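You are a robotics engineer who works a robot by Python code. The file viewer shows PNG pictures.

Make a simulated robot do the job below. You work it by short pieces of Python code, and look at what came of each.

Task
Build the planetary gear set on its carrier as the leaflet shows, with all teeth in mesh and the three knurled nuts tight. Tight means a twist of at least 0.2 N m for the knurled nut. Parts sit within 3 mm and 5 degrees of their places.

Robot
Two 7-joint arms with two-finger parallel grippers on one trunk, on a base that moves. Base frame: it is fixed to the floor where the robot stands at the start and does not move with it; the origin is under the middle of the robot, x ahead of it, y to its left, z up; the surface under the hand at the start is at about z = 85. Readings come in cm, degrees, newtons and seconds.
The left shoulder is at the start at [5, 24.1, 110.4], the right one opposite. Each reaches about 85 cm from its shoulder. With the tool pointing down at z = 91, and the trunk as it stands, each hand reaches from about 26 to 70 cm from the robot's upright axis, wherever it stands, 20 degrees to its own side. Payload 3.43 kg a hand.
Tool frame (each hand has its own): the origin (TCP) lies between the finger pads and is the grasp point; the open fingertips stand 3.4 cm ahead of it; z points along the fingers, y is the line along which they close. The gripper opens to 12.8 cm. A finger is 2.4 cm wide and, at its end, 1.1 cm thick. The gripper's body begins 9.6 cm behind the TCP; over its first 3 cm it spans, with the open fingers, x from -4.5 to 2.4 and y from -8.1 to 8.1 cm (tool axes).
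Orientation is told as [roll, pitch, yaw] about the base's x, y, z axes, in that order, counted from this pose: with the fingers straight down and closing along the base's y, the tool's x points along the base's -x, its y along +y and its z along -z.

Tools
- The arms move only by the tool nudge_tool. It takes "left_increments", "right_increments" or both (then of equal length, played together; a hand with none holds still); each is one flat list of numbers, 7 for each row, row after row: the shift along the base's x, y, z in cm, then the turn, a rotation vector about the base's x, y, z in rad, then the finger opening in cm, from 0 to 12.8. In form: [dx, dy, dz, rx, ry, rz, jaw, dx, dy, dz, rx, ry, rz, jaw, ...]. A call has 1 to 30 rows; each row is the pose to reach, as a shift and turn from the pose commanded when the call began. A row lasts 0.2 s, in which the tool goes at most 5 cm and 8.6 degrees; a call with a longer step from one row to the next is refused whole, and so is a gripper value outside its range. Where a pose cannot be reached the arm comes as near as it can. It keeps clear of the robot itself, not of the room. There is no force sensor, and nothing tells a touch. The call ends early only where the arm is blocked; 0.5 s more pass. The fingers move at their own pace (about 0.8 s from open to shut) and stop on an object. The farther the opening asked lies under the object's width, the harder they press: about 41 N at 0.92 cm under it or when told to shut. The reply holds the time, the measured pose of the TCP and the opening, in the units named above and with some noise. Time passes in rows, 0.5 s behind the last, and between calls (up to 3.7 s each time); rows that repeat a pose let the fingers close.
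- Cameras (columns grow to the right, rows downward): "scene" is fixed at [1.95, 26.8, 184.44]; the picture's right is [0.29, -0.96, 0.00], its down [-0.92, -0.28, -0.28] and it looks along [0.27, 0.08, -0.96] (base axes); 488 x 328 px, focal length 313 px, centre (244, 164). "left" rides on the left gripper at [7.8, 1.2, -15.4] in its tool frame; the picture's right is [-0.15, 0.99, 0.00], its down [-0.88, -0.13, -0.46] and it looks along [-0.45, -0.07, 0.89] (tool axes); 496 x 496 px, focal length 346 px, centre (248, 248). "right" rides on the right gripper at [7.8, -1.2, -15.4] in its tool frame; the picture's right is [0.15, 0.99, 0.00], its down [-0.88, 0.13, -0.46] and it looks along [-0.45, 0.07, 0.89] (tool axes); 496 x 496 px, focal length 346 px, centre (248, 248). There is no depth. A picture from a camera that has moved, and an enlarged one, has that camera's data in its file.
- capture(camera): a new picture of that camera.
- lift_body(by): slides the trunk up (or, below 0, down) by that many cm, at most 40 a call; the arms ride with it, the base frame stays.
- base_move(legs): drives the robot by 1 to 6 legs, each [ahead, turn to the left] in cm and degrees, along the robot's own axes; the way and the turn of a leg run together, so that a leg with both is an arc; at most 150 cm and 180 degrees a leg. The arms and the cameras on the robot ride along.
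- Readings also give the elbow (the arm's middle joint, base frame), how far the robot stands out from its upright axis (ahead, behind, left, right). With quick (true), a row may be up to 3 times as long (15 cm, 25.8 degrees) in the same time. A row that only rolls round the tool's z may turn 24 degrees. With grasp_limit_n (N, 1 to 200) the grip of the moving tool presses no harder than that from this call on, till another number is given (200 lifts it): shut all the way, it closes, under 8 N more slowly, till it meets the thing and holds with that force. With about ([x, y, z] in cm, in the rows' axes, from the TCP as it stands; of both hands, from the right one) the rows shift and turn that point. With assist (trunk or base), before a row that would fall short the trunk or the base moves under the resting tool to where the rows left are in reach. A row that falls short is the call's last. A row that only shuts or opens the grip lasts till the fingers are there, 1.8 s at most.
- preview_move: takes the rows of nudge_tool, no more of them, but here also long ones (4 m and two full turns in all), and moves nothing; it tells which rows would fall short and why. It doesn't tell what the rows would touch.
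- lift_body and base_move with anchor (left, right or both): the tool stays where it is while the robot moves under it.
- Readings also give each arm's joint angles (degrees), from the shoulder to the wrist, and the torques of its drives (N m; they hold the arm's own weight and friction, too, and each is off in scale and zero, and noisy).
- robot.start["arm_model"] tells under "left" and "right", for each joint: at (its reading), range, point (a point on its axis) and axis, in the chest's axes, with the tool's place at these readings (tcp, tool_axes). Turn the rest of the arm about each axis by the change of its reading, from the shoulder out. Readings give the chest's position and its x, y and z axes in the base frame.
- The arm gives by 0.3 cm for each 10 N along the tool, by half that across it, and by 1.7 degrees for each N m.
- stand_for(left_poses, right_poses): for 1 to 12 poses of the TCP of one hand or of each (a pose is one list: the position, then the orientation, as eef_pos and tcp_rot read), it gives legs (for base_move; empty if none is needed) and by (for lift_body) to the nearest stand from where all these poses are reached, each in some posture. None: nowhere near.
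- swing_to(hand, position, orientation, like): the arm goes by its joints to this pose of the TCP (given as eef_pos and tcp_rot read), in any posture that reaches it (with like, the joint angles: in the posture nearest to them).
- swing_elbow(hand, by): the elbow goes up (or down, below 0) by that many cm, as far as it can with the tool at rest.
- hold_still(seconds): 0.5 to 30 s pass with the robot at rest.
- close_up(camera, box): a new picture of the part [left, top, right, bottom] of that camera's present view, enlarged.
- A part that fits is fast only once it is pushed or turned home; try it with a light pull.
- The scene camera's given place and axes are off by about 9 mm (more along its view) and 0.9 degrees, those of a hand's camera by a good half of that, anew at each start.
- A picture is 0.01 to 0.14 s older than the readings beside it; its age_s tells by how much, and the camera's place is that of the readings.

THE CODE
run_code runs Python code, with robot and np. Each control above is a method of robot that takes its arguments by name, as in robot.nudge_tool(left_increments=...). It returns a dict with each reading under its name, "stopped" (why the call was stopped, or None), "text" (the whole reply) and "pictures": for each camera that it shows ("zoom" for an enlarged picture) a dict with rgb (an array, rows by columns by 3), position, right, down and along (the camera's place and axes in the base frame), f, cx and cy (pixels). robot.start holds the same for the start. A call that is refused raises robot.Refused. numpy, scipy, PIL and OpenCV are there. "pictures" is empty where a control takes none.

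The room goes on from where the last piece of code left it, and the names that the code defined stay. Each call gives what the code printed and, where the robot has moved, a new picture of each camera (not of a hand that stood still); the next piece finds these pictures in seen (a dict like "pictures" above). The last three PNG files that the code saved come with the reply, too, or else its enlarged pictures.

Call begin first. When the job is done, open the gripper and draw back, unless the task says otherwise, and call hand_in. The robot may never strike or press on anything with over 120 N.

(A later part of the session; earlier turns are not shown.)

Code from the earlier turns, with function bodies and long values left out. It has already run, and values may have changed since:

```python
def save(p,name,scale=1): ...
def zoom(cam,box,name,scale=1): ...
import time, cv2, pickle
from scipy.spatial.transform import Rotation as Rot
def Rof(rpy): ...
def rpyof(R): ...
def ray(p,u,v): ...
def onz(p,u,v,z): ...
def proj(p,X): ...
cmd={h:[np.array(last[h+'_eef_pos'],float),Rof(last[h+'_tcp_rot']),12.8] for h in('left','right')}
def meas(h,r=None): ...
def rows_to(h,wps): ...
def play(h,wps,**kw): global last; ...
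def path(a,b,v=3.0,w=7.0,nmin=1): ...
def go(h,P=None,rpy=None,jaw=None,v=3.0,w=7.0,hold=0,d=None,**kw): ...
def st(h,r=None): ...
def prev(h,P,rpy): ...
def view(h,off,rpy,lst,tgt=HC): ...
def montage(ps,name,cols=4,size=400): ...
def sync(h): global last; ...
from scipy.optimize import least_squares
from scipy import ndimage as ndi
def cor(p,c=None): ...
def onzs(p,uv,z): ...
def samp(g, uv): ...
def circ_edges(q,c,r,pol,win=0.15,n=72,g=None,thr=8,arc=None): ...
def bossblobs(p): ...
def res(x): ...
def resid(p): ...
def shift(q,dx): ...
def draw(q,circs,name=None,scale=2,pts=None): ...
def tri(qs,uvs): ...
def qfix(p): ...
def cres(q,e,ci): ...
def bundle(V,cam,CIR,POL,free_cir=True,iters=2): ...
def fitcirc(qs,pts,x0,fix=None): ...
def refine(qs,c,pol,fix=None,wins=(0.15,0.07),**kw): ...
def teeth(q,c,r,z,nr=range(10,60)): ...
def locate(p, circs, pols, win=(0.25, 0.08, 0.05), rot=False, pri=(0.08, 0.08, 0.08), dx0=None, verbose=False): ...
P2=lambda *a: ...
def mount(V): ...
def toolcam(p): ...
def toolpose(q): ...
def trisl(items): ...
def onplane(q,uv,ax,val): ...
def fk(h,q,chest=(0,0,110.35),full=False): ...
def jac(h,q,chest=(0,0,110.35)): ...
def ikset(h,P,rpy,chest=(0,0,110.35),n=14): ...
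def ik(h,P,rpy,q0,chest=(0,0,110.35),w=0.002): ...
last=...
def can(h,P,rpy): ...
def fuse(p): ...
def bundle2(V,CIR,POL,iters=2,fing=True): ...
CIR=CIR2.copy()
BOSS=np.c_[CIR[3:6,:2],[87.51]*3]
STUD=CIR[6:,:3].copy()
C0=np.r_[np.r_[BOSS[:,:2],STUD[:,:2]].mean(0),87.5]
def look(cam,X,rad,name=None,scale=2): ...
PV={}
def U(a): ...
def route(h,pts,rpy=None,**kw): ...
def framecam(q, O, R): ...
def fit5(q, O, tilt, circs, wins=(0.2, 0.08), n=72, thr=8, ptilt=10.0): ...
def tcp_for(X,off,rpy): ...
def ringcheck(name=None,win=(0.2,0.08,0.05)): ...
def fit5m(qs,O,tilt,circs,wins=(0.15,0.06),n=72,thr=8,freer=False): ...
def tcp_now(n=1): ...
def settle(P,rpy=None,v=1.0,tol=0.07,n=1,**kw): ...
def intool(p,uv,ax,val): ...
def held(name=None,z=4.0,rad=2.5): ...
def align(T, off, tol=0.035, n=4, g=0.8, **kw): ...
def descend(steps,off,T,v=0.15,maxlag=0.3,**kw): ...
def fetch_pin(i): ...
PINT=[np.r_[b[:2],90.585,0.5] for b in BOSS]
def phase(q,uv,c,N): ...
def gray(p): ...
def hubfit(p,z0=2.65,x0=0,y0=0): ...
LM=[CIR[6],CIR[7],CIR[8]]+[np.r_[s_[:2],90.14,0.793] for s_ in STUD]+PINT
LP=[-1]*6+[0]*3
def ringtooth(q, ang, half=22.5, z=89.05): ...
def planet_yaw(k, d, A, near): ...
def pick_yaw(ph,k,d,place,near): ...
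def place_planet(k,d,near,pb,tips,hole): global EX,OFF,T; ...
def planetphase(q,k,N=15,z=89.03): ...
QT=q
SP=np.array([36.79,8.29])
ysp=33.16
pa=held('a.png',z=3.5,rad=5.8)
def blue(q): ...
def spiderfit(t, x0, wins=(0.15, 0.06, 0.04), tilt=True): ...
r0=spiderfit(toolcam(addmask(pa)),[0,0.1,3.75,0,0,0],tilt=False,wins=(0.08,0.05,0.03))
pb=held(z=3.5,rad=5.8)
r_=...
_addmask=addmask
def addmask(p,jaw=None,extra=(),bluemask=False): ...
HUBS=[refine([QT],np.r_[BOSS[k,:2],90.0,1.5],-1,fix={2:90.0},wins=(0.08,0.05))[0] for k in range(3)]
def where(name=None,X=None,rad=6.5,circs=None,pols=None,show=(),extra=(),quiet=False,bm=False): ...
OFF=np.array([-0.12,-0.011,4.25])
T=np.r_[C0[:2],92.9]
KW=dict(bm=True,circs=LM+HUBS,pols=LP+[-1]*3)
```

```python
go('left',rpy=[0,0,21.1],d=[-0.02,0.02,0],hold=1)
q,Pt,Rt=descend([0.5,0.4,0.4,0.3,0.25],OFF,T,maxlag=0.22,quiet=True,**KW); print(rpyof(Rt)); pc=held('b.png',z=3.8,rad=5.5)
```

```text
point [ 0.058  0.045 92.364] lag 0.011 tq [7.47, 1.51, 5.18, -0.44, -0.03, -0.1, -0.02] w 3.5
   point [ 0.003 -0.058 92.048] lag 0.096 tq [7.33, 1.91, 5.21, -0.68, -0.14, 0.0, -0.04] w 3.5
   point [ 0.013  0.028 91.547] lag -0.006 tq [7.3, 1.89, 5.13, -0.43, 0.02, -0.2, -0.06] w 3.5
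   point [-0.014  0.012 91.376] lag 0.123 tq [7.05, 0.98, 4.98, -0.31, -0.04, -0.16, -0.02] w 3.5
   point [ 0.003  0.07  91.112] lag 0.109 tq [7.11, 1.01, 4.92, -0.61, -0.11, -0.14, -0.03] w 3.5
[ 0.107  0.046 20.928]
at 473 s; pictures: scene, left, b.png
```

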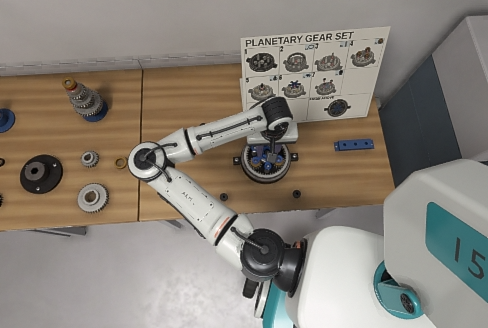

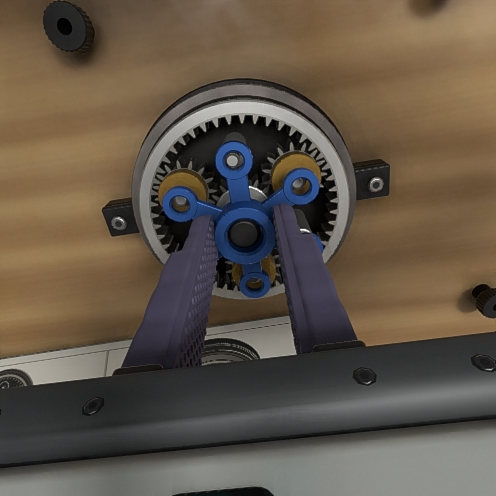

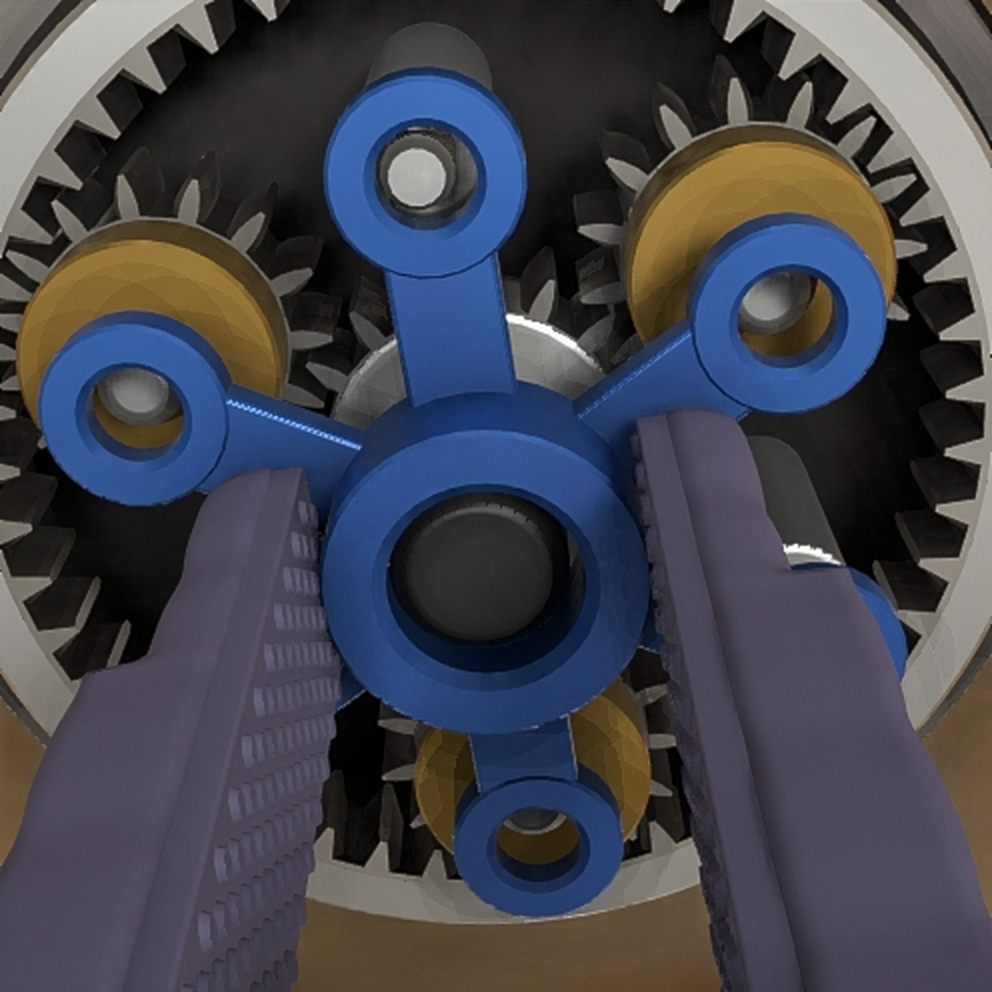

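```python
go('left',rpy=[0,0,21.35],d=[0,-0.05,0],hold=2)
q,Pt,Rt=descend([0.3,0.25,0.25,0.15,0.15,0.15,0.1],OFF,T,maxlag=0.27,quiet=True,**KW); print(rpyof(Rt)); pc=held('b.png',z=3.8,rad=5.5)
```

```text
point [ 0.082  0.07  90.821] lag 0.046 tq [7.57, 1.59, 4.79, -0.2, -0.17, -0.05, 0.04] w 3.5
   point [ 0.028  0.012 90.473] lag -0.052 tq [7.73, 1.06, 5.08, -0.53, 0.05, -0.18, -0.05] w 3.5
   point [ 0.011 -0.007 90.185] lag -0.090 tq [7.14, 0.96, 4.84, -0.7, 0.14, -0.04, -0.09] w 3.5
   point [ 0.    -0.046 90.191] lag 0.066 tq [7.2, 1.94, 4.87, 0.0, -0.05, -0.01, 0.0] w 3.5
   point [ 0.01  -0.042 90.124] lag 0.149 tq [6.08, 2.28, 3.97, -0.09, -0.08, -0.16, -0.03] w 3.5
   point [ 0.008 -0.035 90.112] lag 0.286 tq [5.88, 1.33, 3.09, -0.66, -0.37, -0.41, 0.1] w 3.5
[-0.244 -0.017 21.404]
at 478 s; pictures: scene, left, b.png
```

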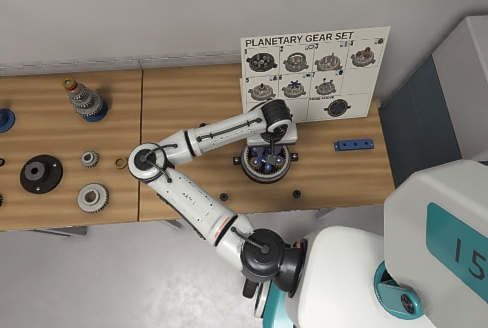

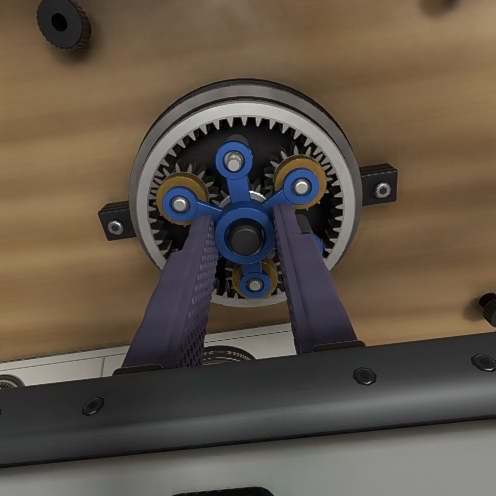

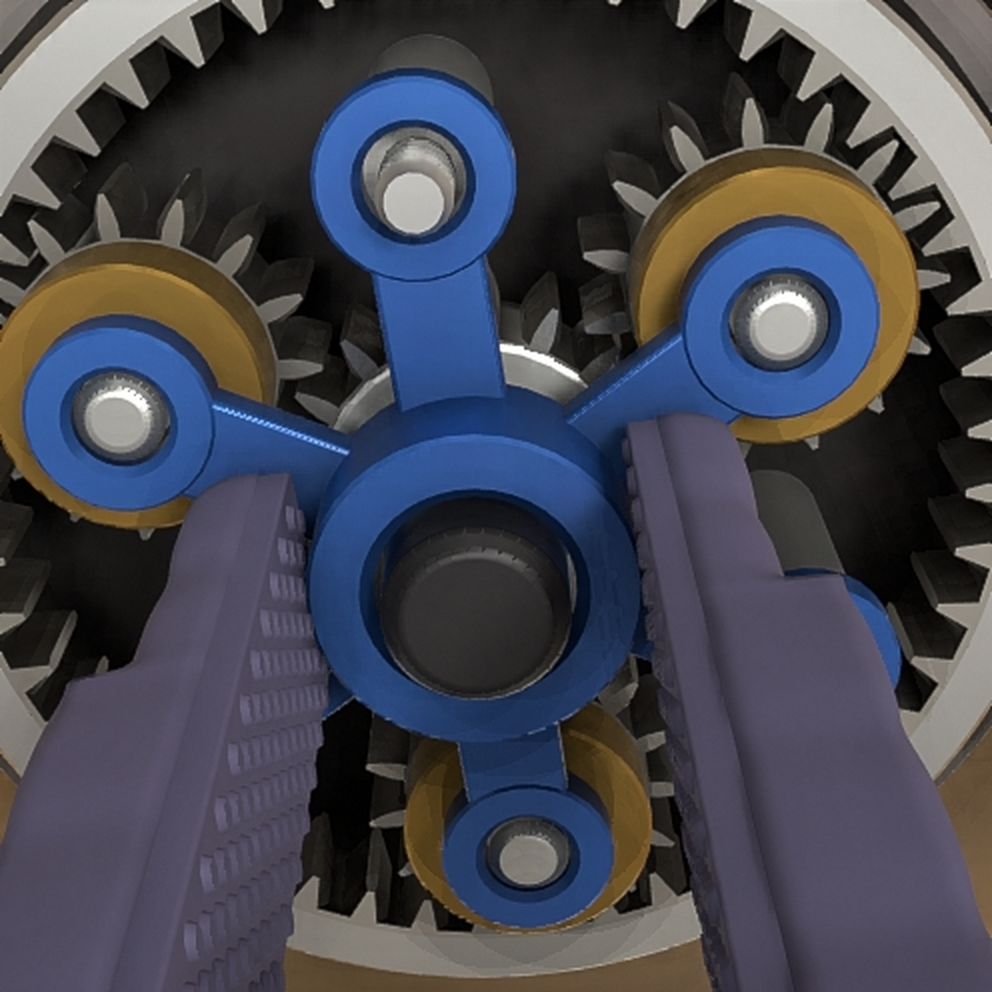

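```python
go('left',d=[0,0,0.28],v=0.2); go('left',jaw=4.3,hold=4); go('left',d=[0,0,5],v=1); go('left',jaw=12.8,d=[0,0,1])
QS=[]; SF=[]
for i,(off,rpy) in enumerate([([0,-2,100],[0,0,100]),([-3,-1,100],[0,-8,21]),([0,2,100],[0,0,-98])]):
    go('left',np.r_[C0[:2],0]+off,rpy,w=8,hold=3)
    p=look('left',C0+[0,0,2.5],6.5); q=locate(p,[CIR[6],CIR[7],CIR[8]]+PINT,[-1]*3+[0]*3,win=(0.2,0.06,0.04),verbose=True); QS.append(q)
    r_=spiderfit(q,[C0[0],C0[1],90.67,21.27,0,0],wins=(0.06,0.04,0.03)); print(r_); SF.append(r_[0]); save(q,'abc'[i]+'.png',2)
SF=np.mean(SF,0); print(SF)
```

```text
locate [-0.104  0.018  0.009] [ 0.003  0.022 -0.058] [36, 36, 36, 31, 26, 27] 0.52
(array([35.471, 29.533, 90.707, 21.45 ,  0.217, -0.031]), np.float64(0.0033392989183825923), [36, 31, 36, 33, 36, 36, 36])
locate [-0.026  0.043 -0.001] [ 0.007 -0.04   0.007] [36, 36, 35, 24, 30, 31] 0.59
(array([35.498, 29.512, 90.725, 21.483, -0.032, -0.027]), np.float64(0.0033182245449855222), [36, 28, 34, 32, 31, 25, 35])
locate [ 0.011 -0.015  0.064] [-0.022  0.057  0.049] [36, 36, 36, 28, 32, 34] 0.55
(array([35.465, 29.478, 90.705, 21.523, -0.161, -0.081]), np.float64(0.0036150242014440755), [36, 36, 36, 31, 36, 31, 36])
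[35.478 29.508 90.712 21.485  0.008 -0.046]
at 492 s; pictures: scene, left, a.png, b.png, c.png
```

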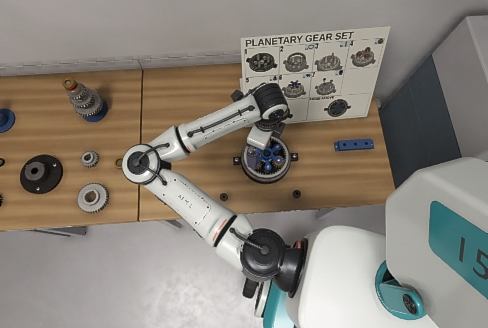

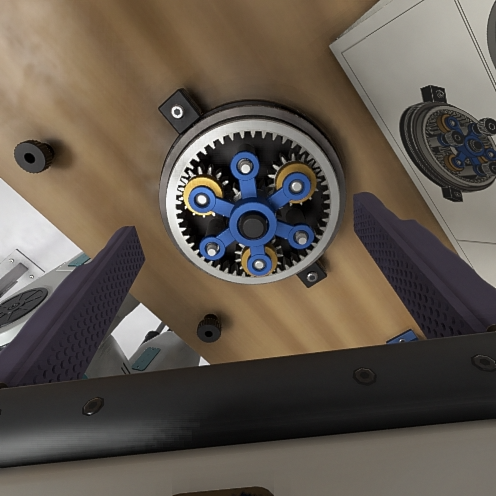

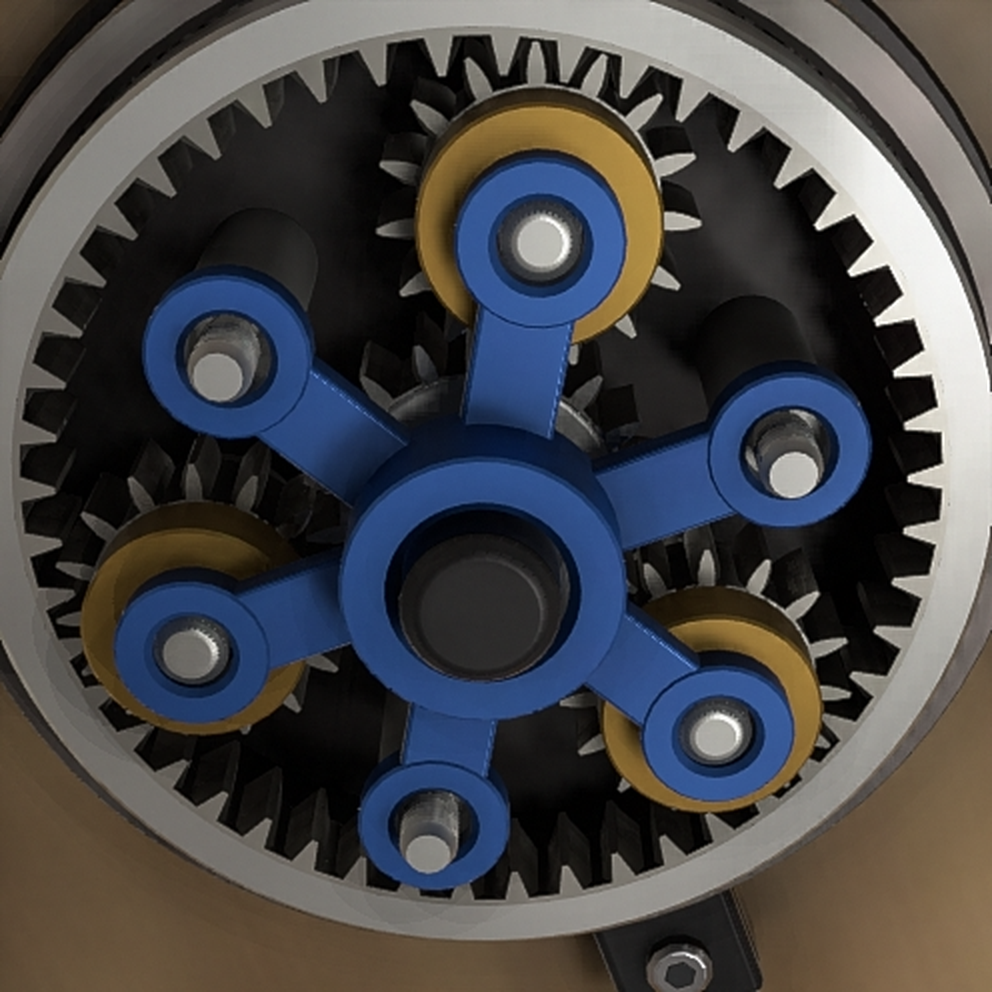

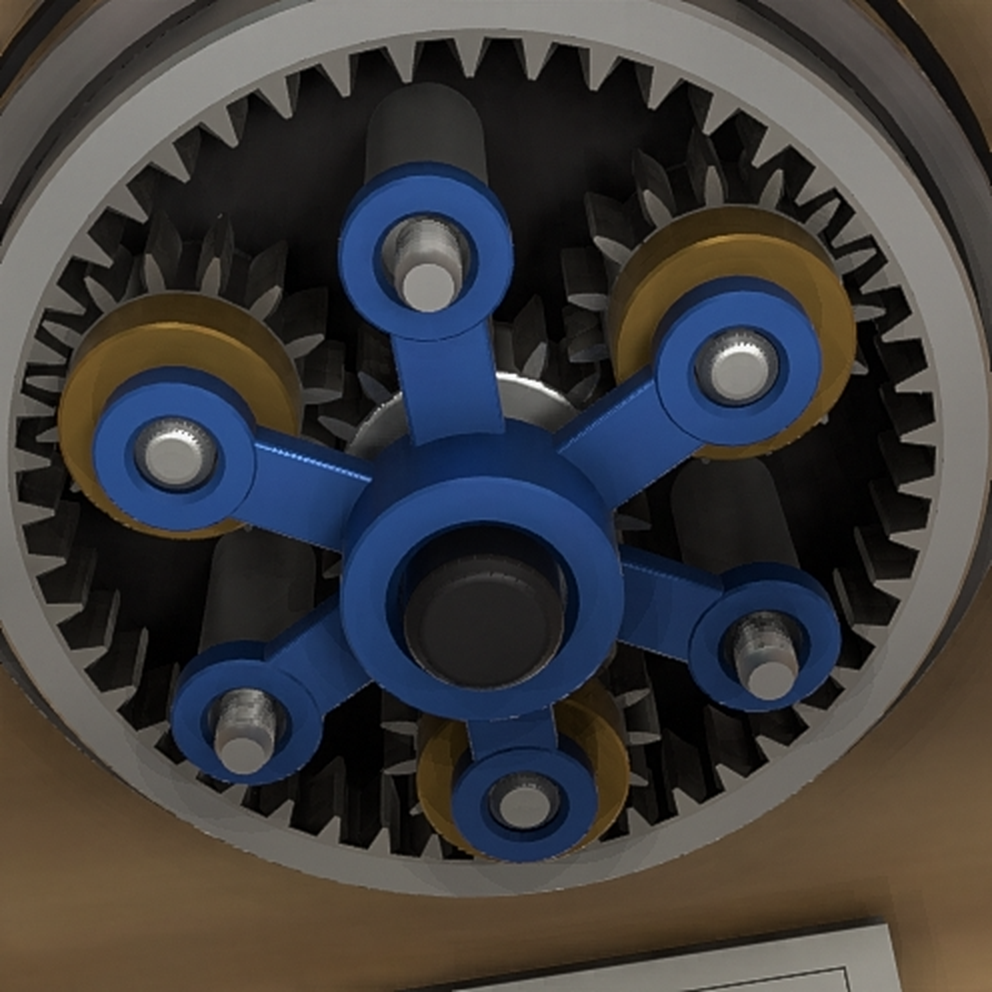

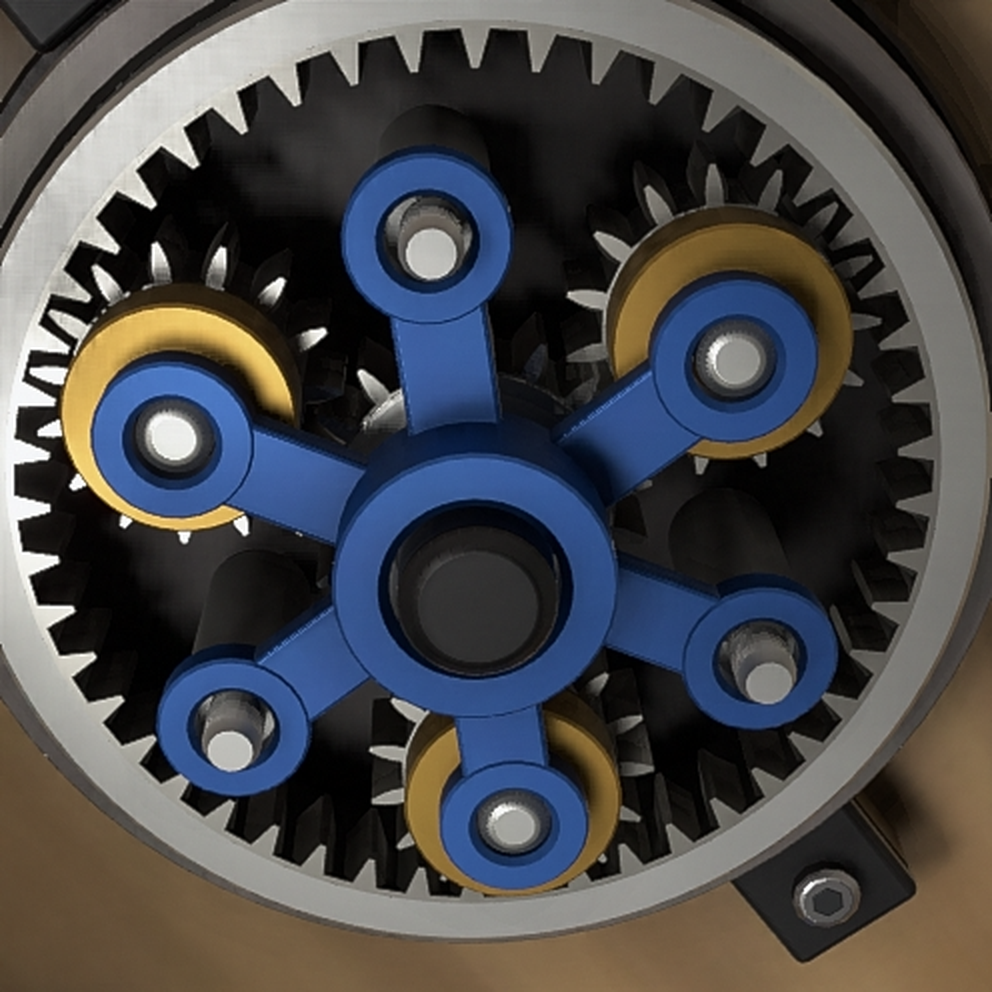

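```python
X=np.array([27.1,16.9,86.2])
route('left',[[30,22,100]],[0,0,-60],w=8)
route('left',[[27,21,96]],[-18,0,-90] if False else Rot.from_euler('x',-15,degrees=True).as_matrix()@Rof([0,0,-90]),hold=3,jaw=7); st('left'); PV['nutB'].append(look('left',X,2.4,'a.png'))
route('left',[[27,16.5,95]],[0,0,30],hold=3,w=8); st('left'); PV['nutB'].append(look('left',X,2.4,'b.png'))
```

```text
NO [27, 21, 96] [[-0.     1.     0.   ]
 [ 0.966  0.    -0.259]
 [-0.259 -0.    -0.966]] left hand would fall short: row 4 (row 4: joint 4 at its end (1 is at the shoulder); short by 1.0 cm and 6.0 degrees; the last pose is in reach with the trunk moved by -5.0 cm; with assist the robot looks for a place from which the rows are in reach)
Traceback (most recent call last):
  File "code80", line 4, in <module>
    route('left',[[27,21,96]],[-18,0,-90] if False else Rot.from_euler('x',-15,degrees=True).as_matrix()@Rof([0,0,-90]),hold=3,jaw=7); st('left'); PV['nutB'].append(look('left',X,2.4,'a.png'))
    ~~~~~^^^^^^^^^^^^^^^^^^^^^^^^^^^^^^^^^^^^^^^^^^^^^^^^^^^^^^^^^^^^^^^^^^^^^^^^^^^^^^^^^^^^^^^^^^^^^^^^^^^^^^^^^^^^^^^^^^^^^^^^^^^^
  File "code27", line 5, in route
    if not can(h,P,cmd[h][1] if rpy is None else rpy): raise RuntimeError('unreachable')
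                                                       ^^^^^^^^^^^^^^^^^^^^^^^^^^^^^^^^^
RuntimeError: unreachable
at 493 s; pictures: scene, left
```

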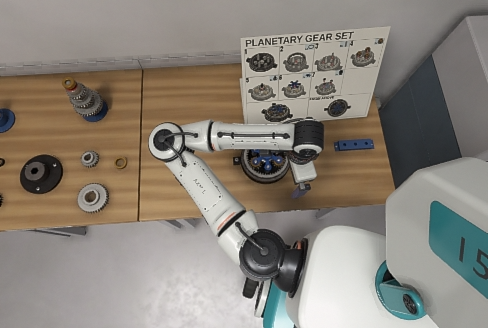

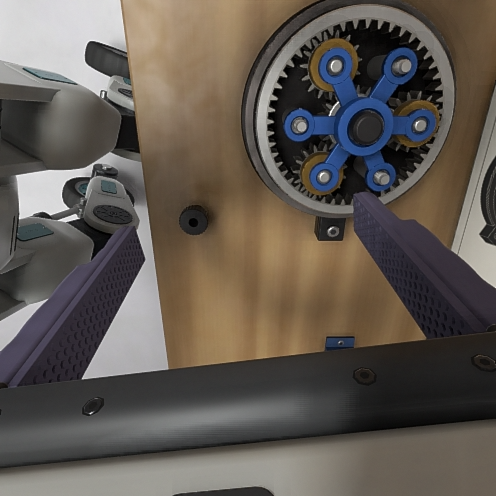

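```python
for ch in (122.5,116.35,110,105,100):
    for P in ([27.1,16.9,89.5],[27.1,16.9,97],[19.7,38.2,89.5],[19.7,38.2,97]):
        q,e=ik('left',np.array(P),[0,0,0],[105,75,-95,135,98,-96,55],chest=(0,0,ch)); print(ch,P,q.round(0),round(e,2))
X=np.array([40.2,52.3,86.2])
route('left',[[33,32,100],[33,46,100]],[0,0,0],w=8,jaw=7)
route('left',[[35,51.5,96]],[0,-18,10],hold=3); st('left'); PV['nutC'].append(look('left',X,2.4,'a.png'))
route('left',[[40,53.5,95]],[0,0,-80],hold=3,w=8); st('left'); PV['nutC'].append(look('left',X,2.4,'b.png'))
```

```text
122.5 [27.1, 16.9, 89.5] [  80.   50. -103.  139.   70.  -82.   92.] 0.0
122.5 [27.1, 16.9, 97] [ 93.  51. -98. 143.  87. -85.  92.] 0.0
122.5 [19.7, 38.2, 89.5] [  86.  111. -113.  144.   69.  -73.   36.] 0.2
122.5 [19.7, 38.2, 97] [ 89. 113. -95. 144.  88. -87.  31.] 1.75
116.35 [27.1, 16.9, 89.5] [ 91.  51. -99. 142.  83. -84.  92.] 0.0
116.35 [27.1, 16.9, 97] [104.  51. -93. 142. 102. -88.  91.] 0.0
116.35 [19.7, 38.2, 89.5] [ 87. 113. -97. 144.  85. -84.  31.] 1.62
116.35 [19.7, 38.2, 97] [ 101.  112.  -86.  144.  101. -102.   33.] 1.49
110 [27.1, 16.9, 89.5] [102.  51. -94. 142.  99. -87.  91.] 0.0
110 [27.1, 16.9, 97] [115.  51. -89. 138. 115. -92.  88.] 0.0
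110 [19.7, 38.2, 89.5] [ 99. 113. -88. 144.  98. -99.  32.] 1.64
110 [19.7, 38.2, 97] [ 115.  107.  -81.  143.  113. -115.   41.] 0.0
105 [27.1, 16.9, 89.5] [111.  51. -91. 140. 110. -90.  89.] 0.0
105 [27.1, 16.9, 97] [121.  50. -86. 133. 124. -96.  86.] 0.0
105 [19.7, 38.2, 89.5] [ 109.  110.  -83.  144.  108. -110.   37.] 0.62
105 [19.7, 38.2, 97] [  86.  105.  -45.  138.  123. -115.   41.] 0.0
100 [27.1, 16.9, 89.5] [118.  50. -87. 136. 120. -94.  87.] 0.0
100 [27.1, 16.9, 97] [ 127.   48.  -84.  126.  131. -101.   84.] 0.0
100 [19.7, 38.2, 89.5] [ 101.  106.  -64.  141.  119. -115.   41.] 0.0
100 [19.7, 38.2, 97] [  58.  109.  -13.  131.  131. -115.   38.] 0.0
left t 498.0 pos [34.9  51.36 95.8 ] rot [-0.3, -17.9, 9.8] err [-0.1  -0.14 -0.2 ] [-0.3   0.05 -0.29] w 6.96 q [80.4, 107.0, -82.4, 118.5, 85.1, -70.6, 22.8]
left t 501.1 pos [39.99 53.37 94.89] rot [0.0, 0.0, -79.8] err [-0.01 -0.13 -0.11] [0.  0.  0.2] w 6.96 q [77.2, 84.1, -75.2, 90.7, 88.7, -92.1, -73.5]
at 501 s; pictures: scene, left, a.png, b.png
```

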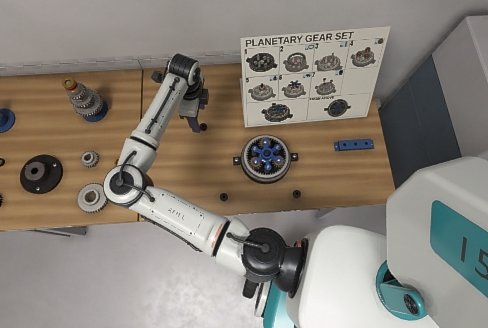

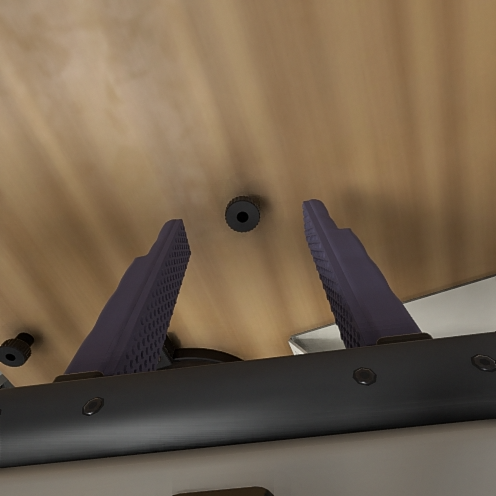

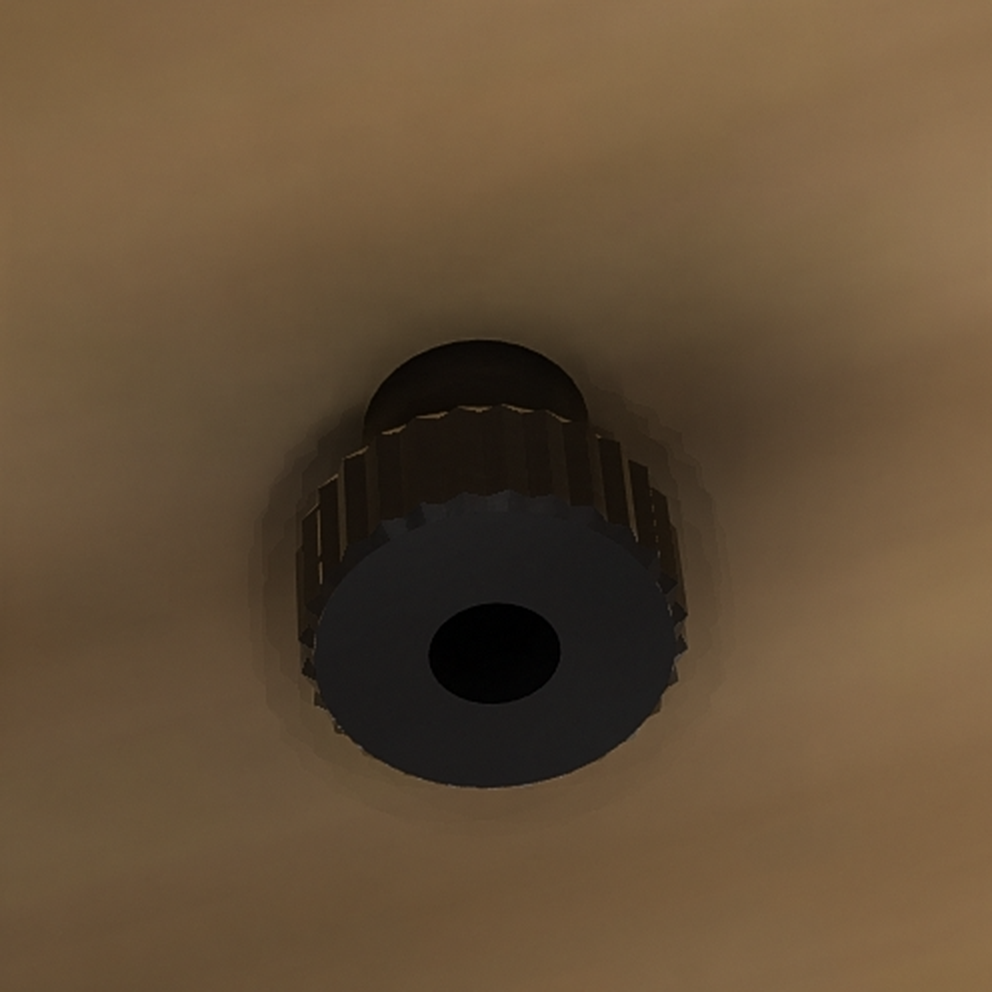

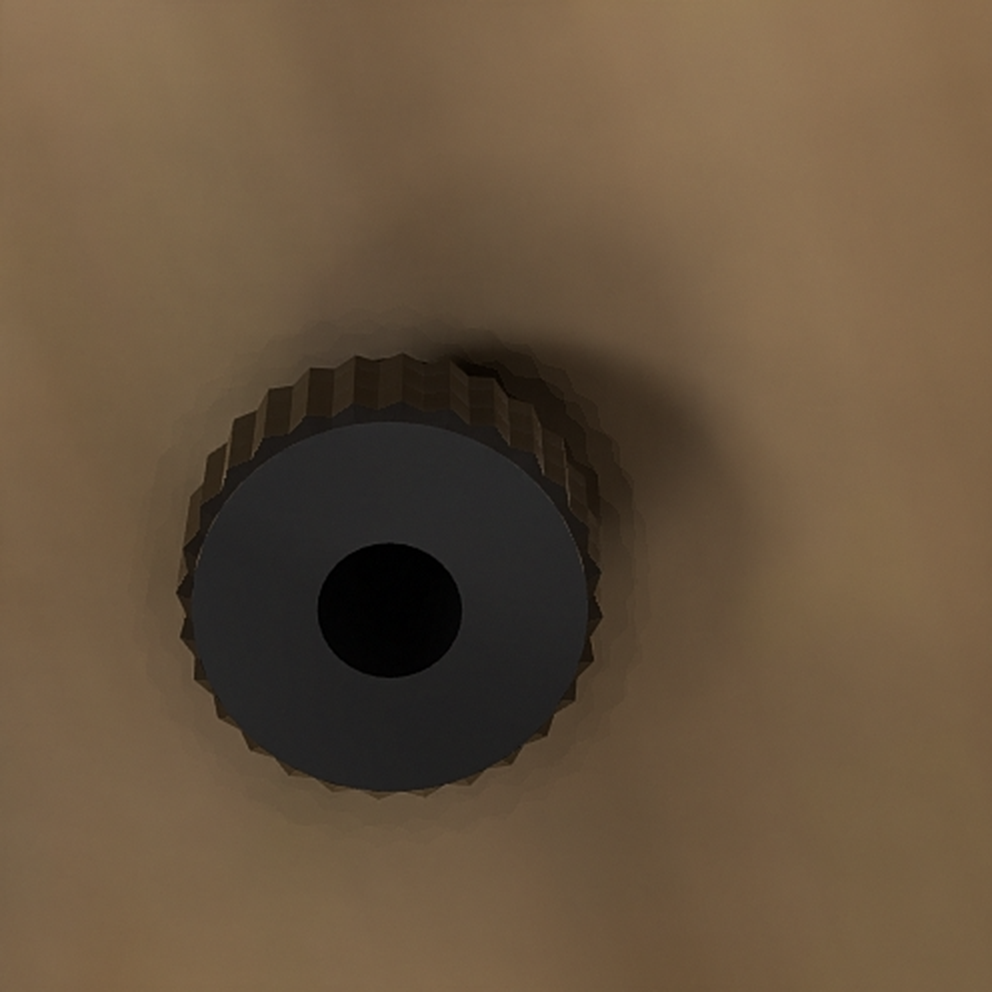

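```python
QN=[cor(p) for p in PV['nutC'][1:]]
hn,rms=fitcirc(QN,[P2((428,654),(561,652),(495,602),(495,703)),P2((318,610),(462,610),(390,543),(390,678))],[40,52.3,86.8,.4]); print('hole',hn,rms)
print('top',fitcirc(QN,[P2((315,650),(675,650),(495,786),(495,510)),P2((193,606),(587,606),(390,422),(390,791))],[40,52.3,86.8,1.1]))
kn,rms=fitcirc(QN[1:],[P2((177,592),(602,612),(602,570),(180,635),(380,799),(424,797),(401,405),(358,404))],[40,52.3,86.8,1.2],{0:hn[0],1:hn[1]}); print('knurl tips top',kn,rms)
print('knurl bottom',fitcirc(QN,[P2((503,403),(462,405)),P2((401,353),(357,355))],[0,0,86,0],{0:hn[0],1:hn[1],3:kn[3]}))
print('collar',fitcirc(QN[:1],[P2((478,339),(365,420),(588,420),(400,365),(555,365))],[0,0,85,.8],{0:hn[0],1:hn[1]}))
```

```text
hole [39.802 52.486 87.446  0.436] 0.051267317609442475
top (array([39.802, 52.491, 87.438,  1.182]), np.float64(0.049600956105858636))
knurl tips top [39.802 52.486 87.263  1.281] 0.012635535065088624
knurl bottom (array([39.802, 52.486, 86.441,  1.281]), np.float64(0.027950844992795564))
collar (array([39.802, 52.486, 84.992,  0.729]), np.float64(0.06721294114439576))
at 501 s; pictures: none, as the robot has not moved
```

```python
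def gray(p):
    rgb=np.asarray(p['rgb']).astype(float); g=rgb[...,2].copy() if p.get('chan')=='blue' else rgb.mean(2)
    if 'mask' in p: g[p['mask']]=np.nan
    return g
def nutfit(t,x0,z,r=0.43):
    # the black bore in the nut's top face
    g=gray(t); uv=proj(t,np.r_[x0,z]); rp=r*t['f']/np.linalg.norm(t['position']-np.r_[x0,z])
    yy,xx=np.mgrid[:g.shape[0],:g.shape[1]]; near=(xx-uv[0])**2+(yy-uv[1])**2<(2.0*rp)**2
    gg=ndi.gaussian_filter(np.nan_to_num(g,nan=100),1.5); lo=np.percentile(gg[near],8); hi=np.percentile(gg[near],60)
    lab,n=ndi.label((gg<(lo+hi)/2)&near); k=np.argmax(np.bincount(lab.ravel())[1:])+1; cy,cx=ndi.center_of_mass(lab==k)
    c=np.r_[onz(t,cx+.5,cy+.5,z),r]
    c,rms,n=refine([t],c,1,fix={2:z},wins=(0.08,0.04),thr=3); return c,rms,n
NC=np.array([39.8,52.49])
route('left',[[NC[0],NC[1],95]],[0,0,20],jaw=4.2,w=8)
settle([NC[0],NC[1],92]); settle([NC[0],NC[1],89.95],v=0.6); st('left')
pa=held('a.png',z=3.2,rad=2.3); t=toolcam(pa); print(nutfit(t,[0,0],2.6)); print(toolpose(cor(pa))[0])
```

```text
settled err [ 0.109 -0.058 -0.039] tilt [ 0.05  0.23 20.06]
settled err [ 0.007  0.037 -0.133] tilt [ 0.02  0.19 20.05]
left t 508.7 pos [39.82 52.46 89.84] rot [0.0, 0.1, 20.1] err [-0.038 -0.184 -0.184] [-0.03  0.09  0.1 ] w 4.18 q [67.4, 83.7, -73.6, 92.0, 87.4, -84.3, 28.1]
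(array([-0.101, -0.161,  2.6  ,  0.437]), np.float64(2.558312100744245e-15), [72])
[39.807 52.527 89.817]
at 509 s; pictures: scene, left, a.png
```

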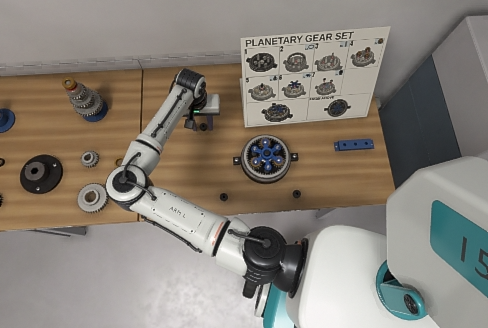

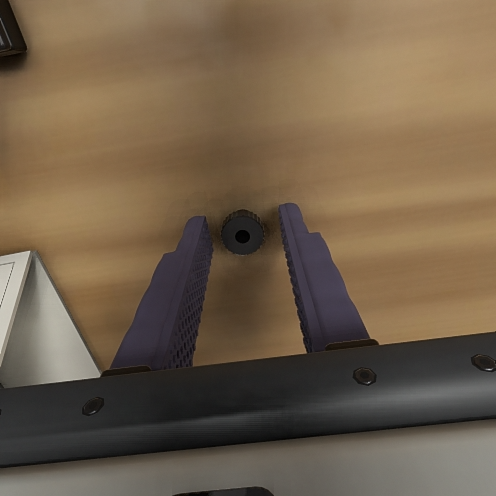

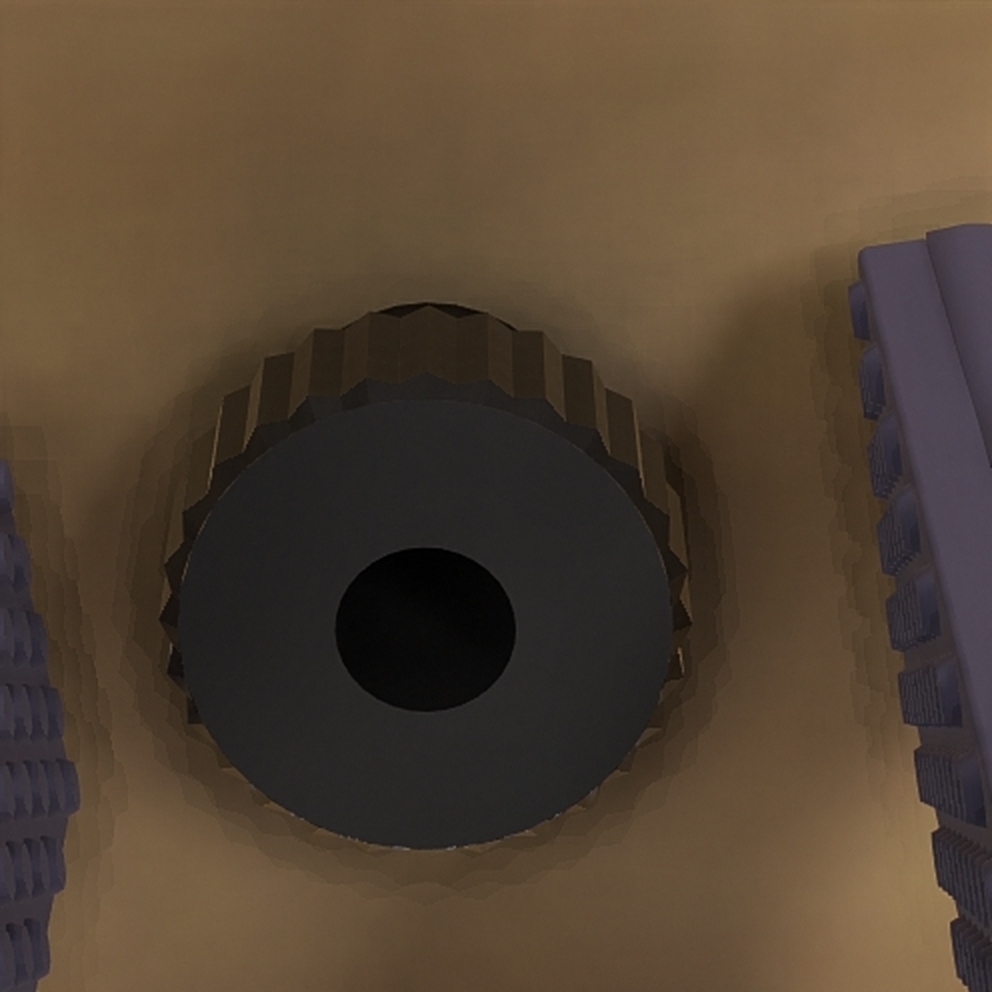

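```python
def nut_in_tool(z=2.65,name=None):
    p=held(name,z=3.2,rad=2.3); t=toolcam(addmask(p)); c,rms,n=nutfit(t,[0,0],z)
    top,_,m=refine([t],np.r_[c[:3],1.2],0,fix={0:c[0],1:c[1],2:z},wins=(0.06,0.03),thr=3)
    zz=z+(0.44/c[3]-1)*(z+15.8); print('nut in tool',c,n,'top r %.3f'%top[3],'z by size %.2f'%zz); return c,p
def centre_on_nut(z=2.65,n=4,tol=0.045):
    for i in range(n+1):
        c,p=nut_in_tool(z)
        if np.abs(c[:2]).max()<tol or i==n: break
        go('left',d=cmd['left'][1]@np.r_[c[:2]*0.75,0],hold=3)
    return c
centre_on_nut()
go('left',jaw=0,hold=7,grasp_limit_n=20); st('left'); nut_in_tool(name='a.png')
go('left',d=[0,0,1],v=0.4); go('left',d=[0,0,8],v=1.5,hold=2)
cN,pb=nut_in_tool(name='b.png'); print(last['left_gripper_width'])
```

```text
nut in tool [-0.124 -0.165  2.65   0.438] [72] top r 1.205 z by size 2.72
nut in tool [ 0.024 -0.141  2.65   0.436] [72] top r 1.198 z by size 2.83
nut in tool [ 0.018 -0.041  2.65   0.436] [72] top r 1.198 z by size 2.83
left t 513.3 pos [39.92 52.42 90.05] rot [0.0, -0.2, 20.2] err [-0.087 -0.034  0.026] [ 0.07 -0.19  0.2 ] w 2.51 q [67.4, 83.8, -73.4, 92.4, 87.2, -84.0, 28.4]
nut in tool [ 0.017 -0.009  2.65   0.436] [72] top r 1.196 z by size 2.82
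nut in tool [ 0.017 -0.008  2.65   0.437] [72] top r 1.201 z by size 2.78
2.51
at 516 s; pictures: scene, left, a.png, b.png
```

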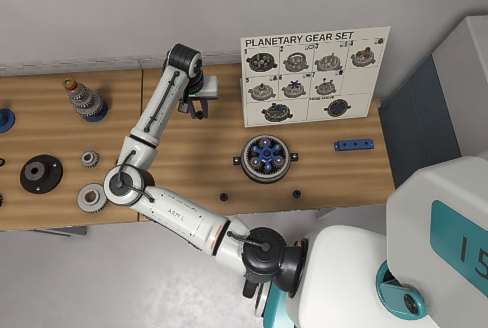

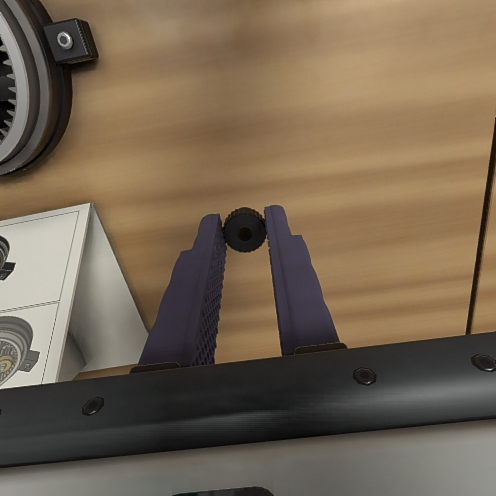

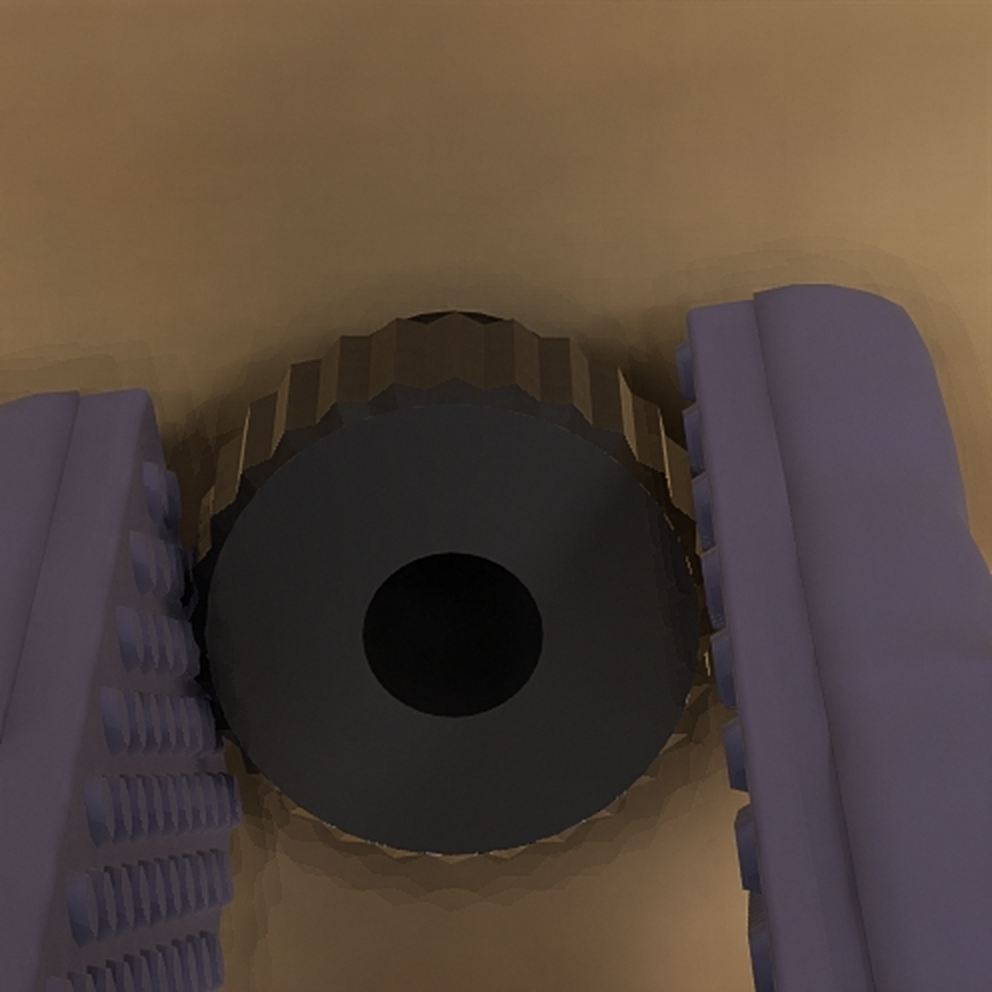

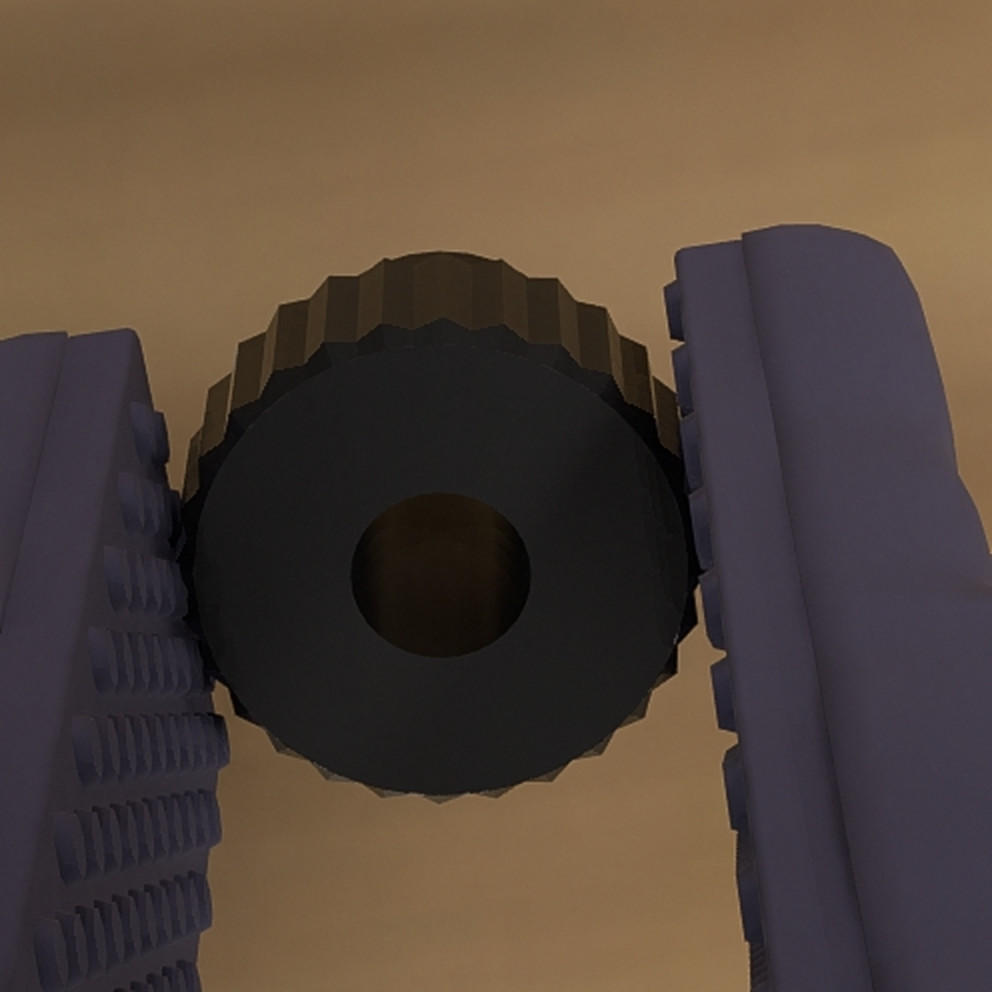

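```python
LB=[np.r_[SF[:2]+4.125*U(SF[3]+60*k)[:2],SF[2],0.635] for k in range(6)]+[np.r_[SF[:2],SF[2]+1.26,1.222]]
NUTS=[]   # studs that carry a nut
def wmask(p,cyls):
    q=cor(p); m=p['mask'].astype(np.uint8)
    for x0,y0,r,z0,z1 in cyls:
        b=[(x0+r*np.cos(a),y0+r*np.sin(a),z) for a in np.linspace(0,6.28,24) for z in(z0,z1)]
        cv2.fillConvexPoly(m,cv2.convexHull(np.clip(proj(q,np.array(b)),-4000,4000).astype(np.int32)),1)
    p['mask']=m>0; return p
BASE=np.zeros(6)
def where(name=None,quiet=False,extra=(),rad=6.0,**_):
    p=addmask(look('left',C0+[0,0,3.8],rad),extra=extra); p['chan']='blue'
    p=wmask(p,[(*STUD[k,:2],1.45,92,93.9) for k in NUTS]+[(*STUD[k,:2],0.95,90.7,92.2) for k in NUTS])
    # coarse: the eyes' outlines against the background; fine: their chamfer edges
    rgb=np.asarray(p['rgb']).astype(float); pc=dict(p); pc.pop('chan'); pc['rgb']=np.repeat(np.clip((rgb[...,2]-rgb[...,0])/(rgb[...,2]+rgb[...,0]+20)*400,0,120)[...,None],3,2)
    q=locate(pc,[np.r_[c[:2],c[2]-0.1,1.05] for c in LB[:6]],[-1]*6,win=(0.3,0.15),dx0=BASE)
    q=locate(p,LB,[1]*7,win=(0.07,0.04,0.03),dx0=q['dx'],verbose=not quiet); Pt,Rt=toolpose(q)
    if not quiet: print('true tcp',Pt,'-cmd',Pt-cmd['left'][0],'rpy',rpyof(Rt).round(2),'q7',last['left_joint angles'][6])
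    if name: draw(q,LB,name)
    return q,Pt,Rt
OFF=np.array([0.0,-0.008,5.15]); EX=[(0,0,1.38,2.6,3.8),(0,0,0.85,3.7,5.2)]
route('left',[[34,40,100]],[0,0,20],v=2); route('left',[[STUD[2,0],STUD[2,1],100]],[0,0,88],v=2,w=8); st('left')
T=np.r_[STUD[2,:2],91.9]
go('left',T-cmd['left'][1]@OFF,v=0.8,hold=3)
q,Pt,Rt=align(T,OFF,n=4,g=0.6,tol=0.04,name='a.png',extra=EX); pc=held('b.png',z=4,rad=2.6)
```

```text
left t 519.9 pos [38.85 26.93 99.99] rot [0.3, 0.0, 87.8] err [ 0.133 -0.013 -0.01 ] [ 0.01  0.3  -0.2 ] w 2.51 q [80.7, 61.0, -68.2, 118.9, 92.9, -104.3, 145.2]
locate [-0.093 -0.027 -0.054] [-0.003 -0.01   0.046] [36, 36, 31, 36, 11] 0.26
true tcp [38.617 26.929 96.946] -cmd [-0.091 -0.015 -0.104] rpy [ 0.18  0.06 88.14] q7 145.2
   err [0.108 0.019 0.104]
locate [-0.058  0.017  0.036] [ 0.002  0.005 -0.018] [36, 36, 32, 36, 12] 0.29
true tcp [38.754 26.9   97.025] -cmd [-0.02  -0.056 -0.088] rpy [ 0.17  0.1  88.2 ] q7 145.2
   err [-0.03   0.052  0.025]
locate [-0.056  0.021  0.041] [ 0.003  0.013 -0.035] [36, 36, 30, 36, 12] 0.26
true tcp [38.745 26.896 97.019] -cmd [-0.01  -0.091 -0.109] rpy [ 0.18  0.1  88.18] q7 145.2
   err [-0.02   0.056  0.031]
locate [-0.021  0.028  0.035] [ 0.003  0.003 -0.025] [35, 36, 30, 36, 12] 0.27
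true tcp [38.744 26.902 97.107] -cmd [ 0.    -0.118 -0.039] rpy [ 0.16  0.11 88.19] q7 145.2
   err [-0.02   0.051 -0.057]
locate [ 0.002 -0.055  0.   ] [-0.009 -0.018 -0.024] [29, 36, 31, 36, 10, 15] 0.31
true tcp [38.689 27.091 97.087] -cmd [-0.042  0.041 -0.025] rpy [ 0.21  0.15 88.19] q7 144.9
   err [ 0.038 -0.135 -0.037]
at 525 s; pictures: scene, left, a.png, b.png
```

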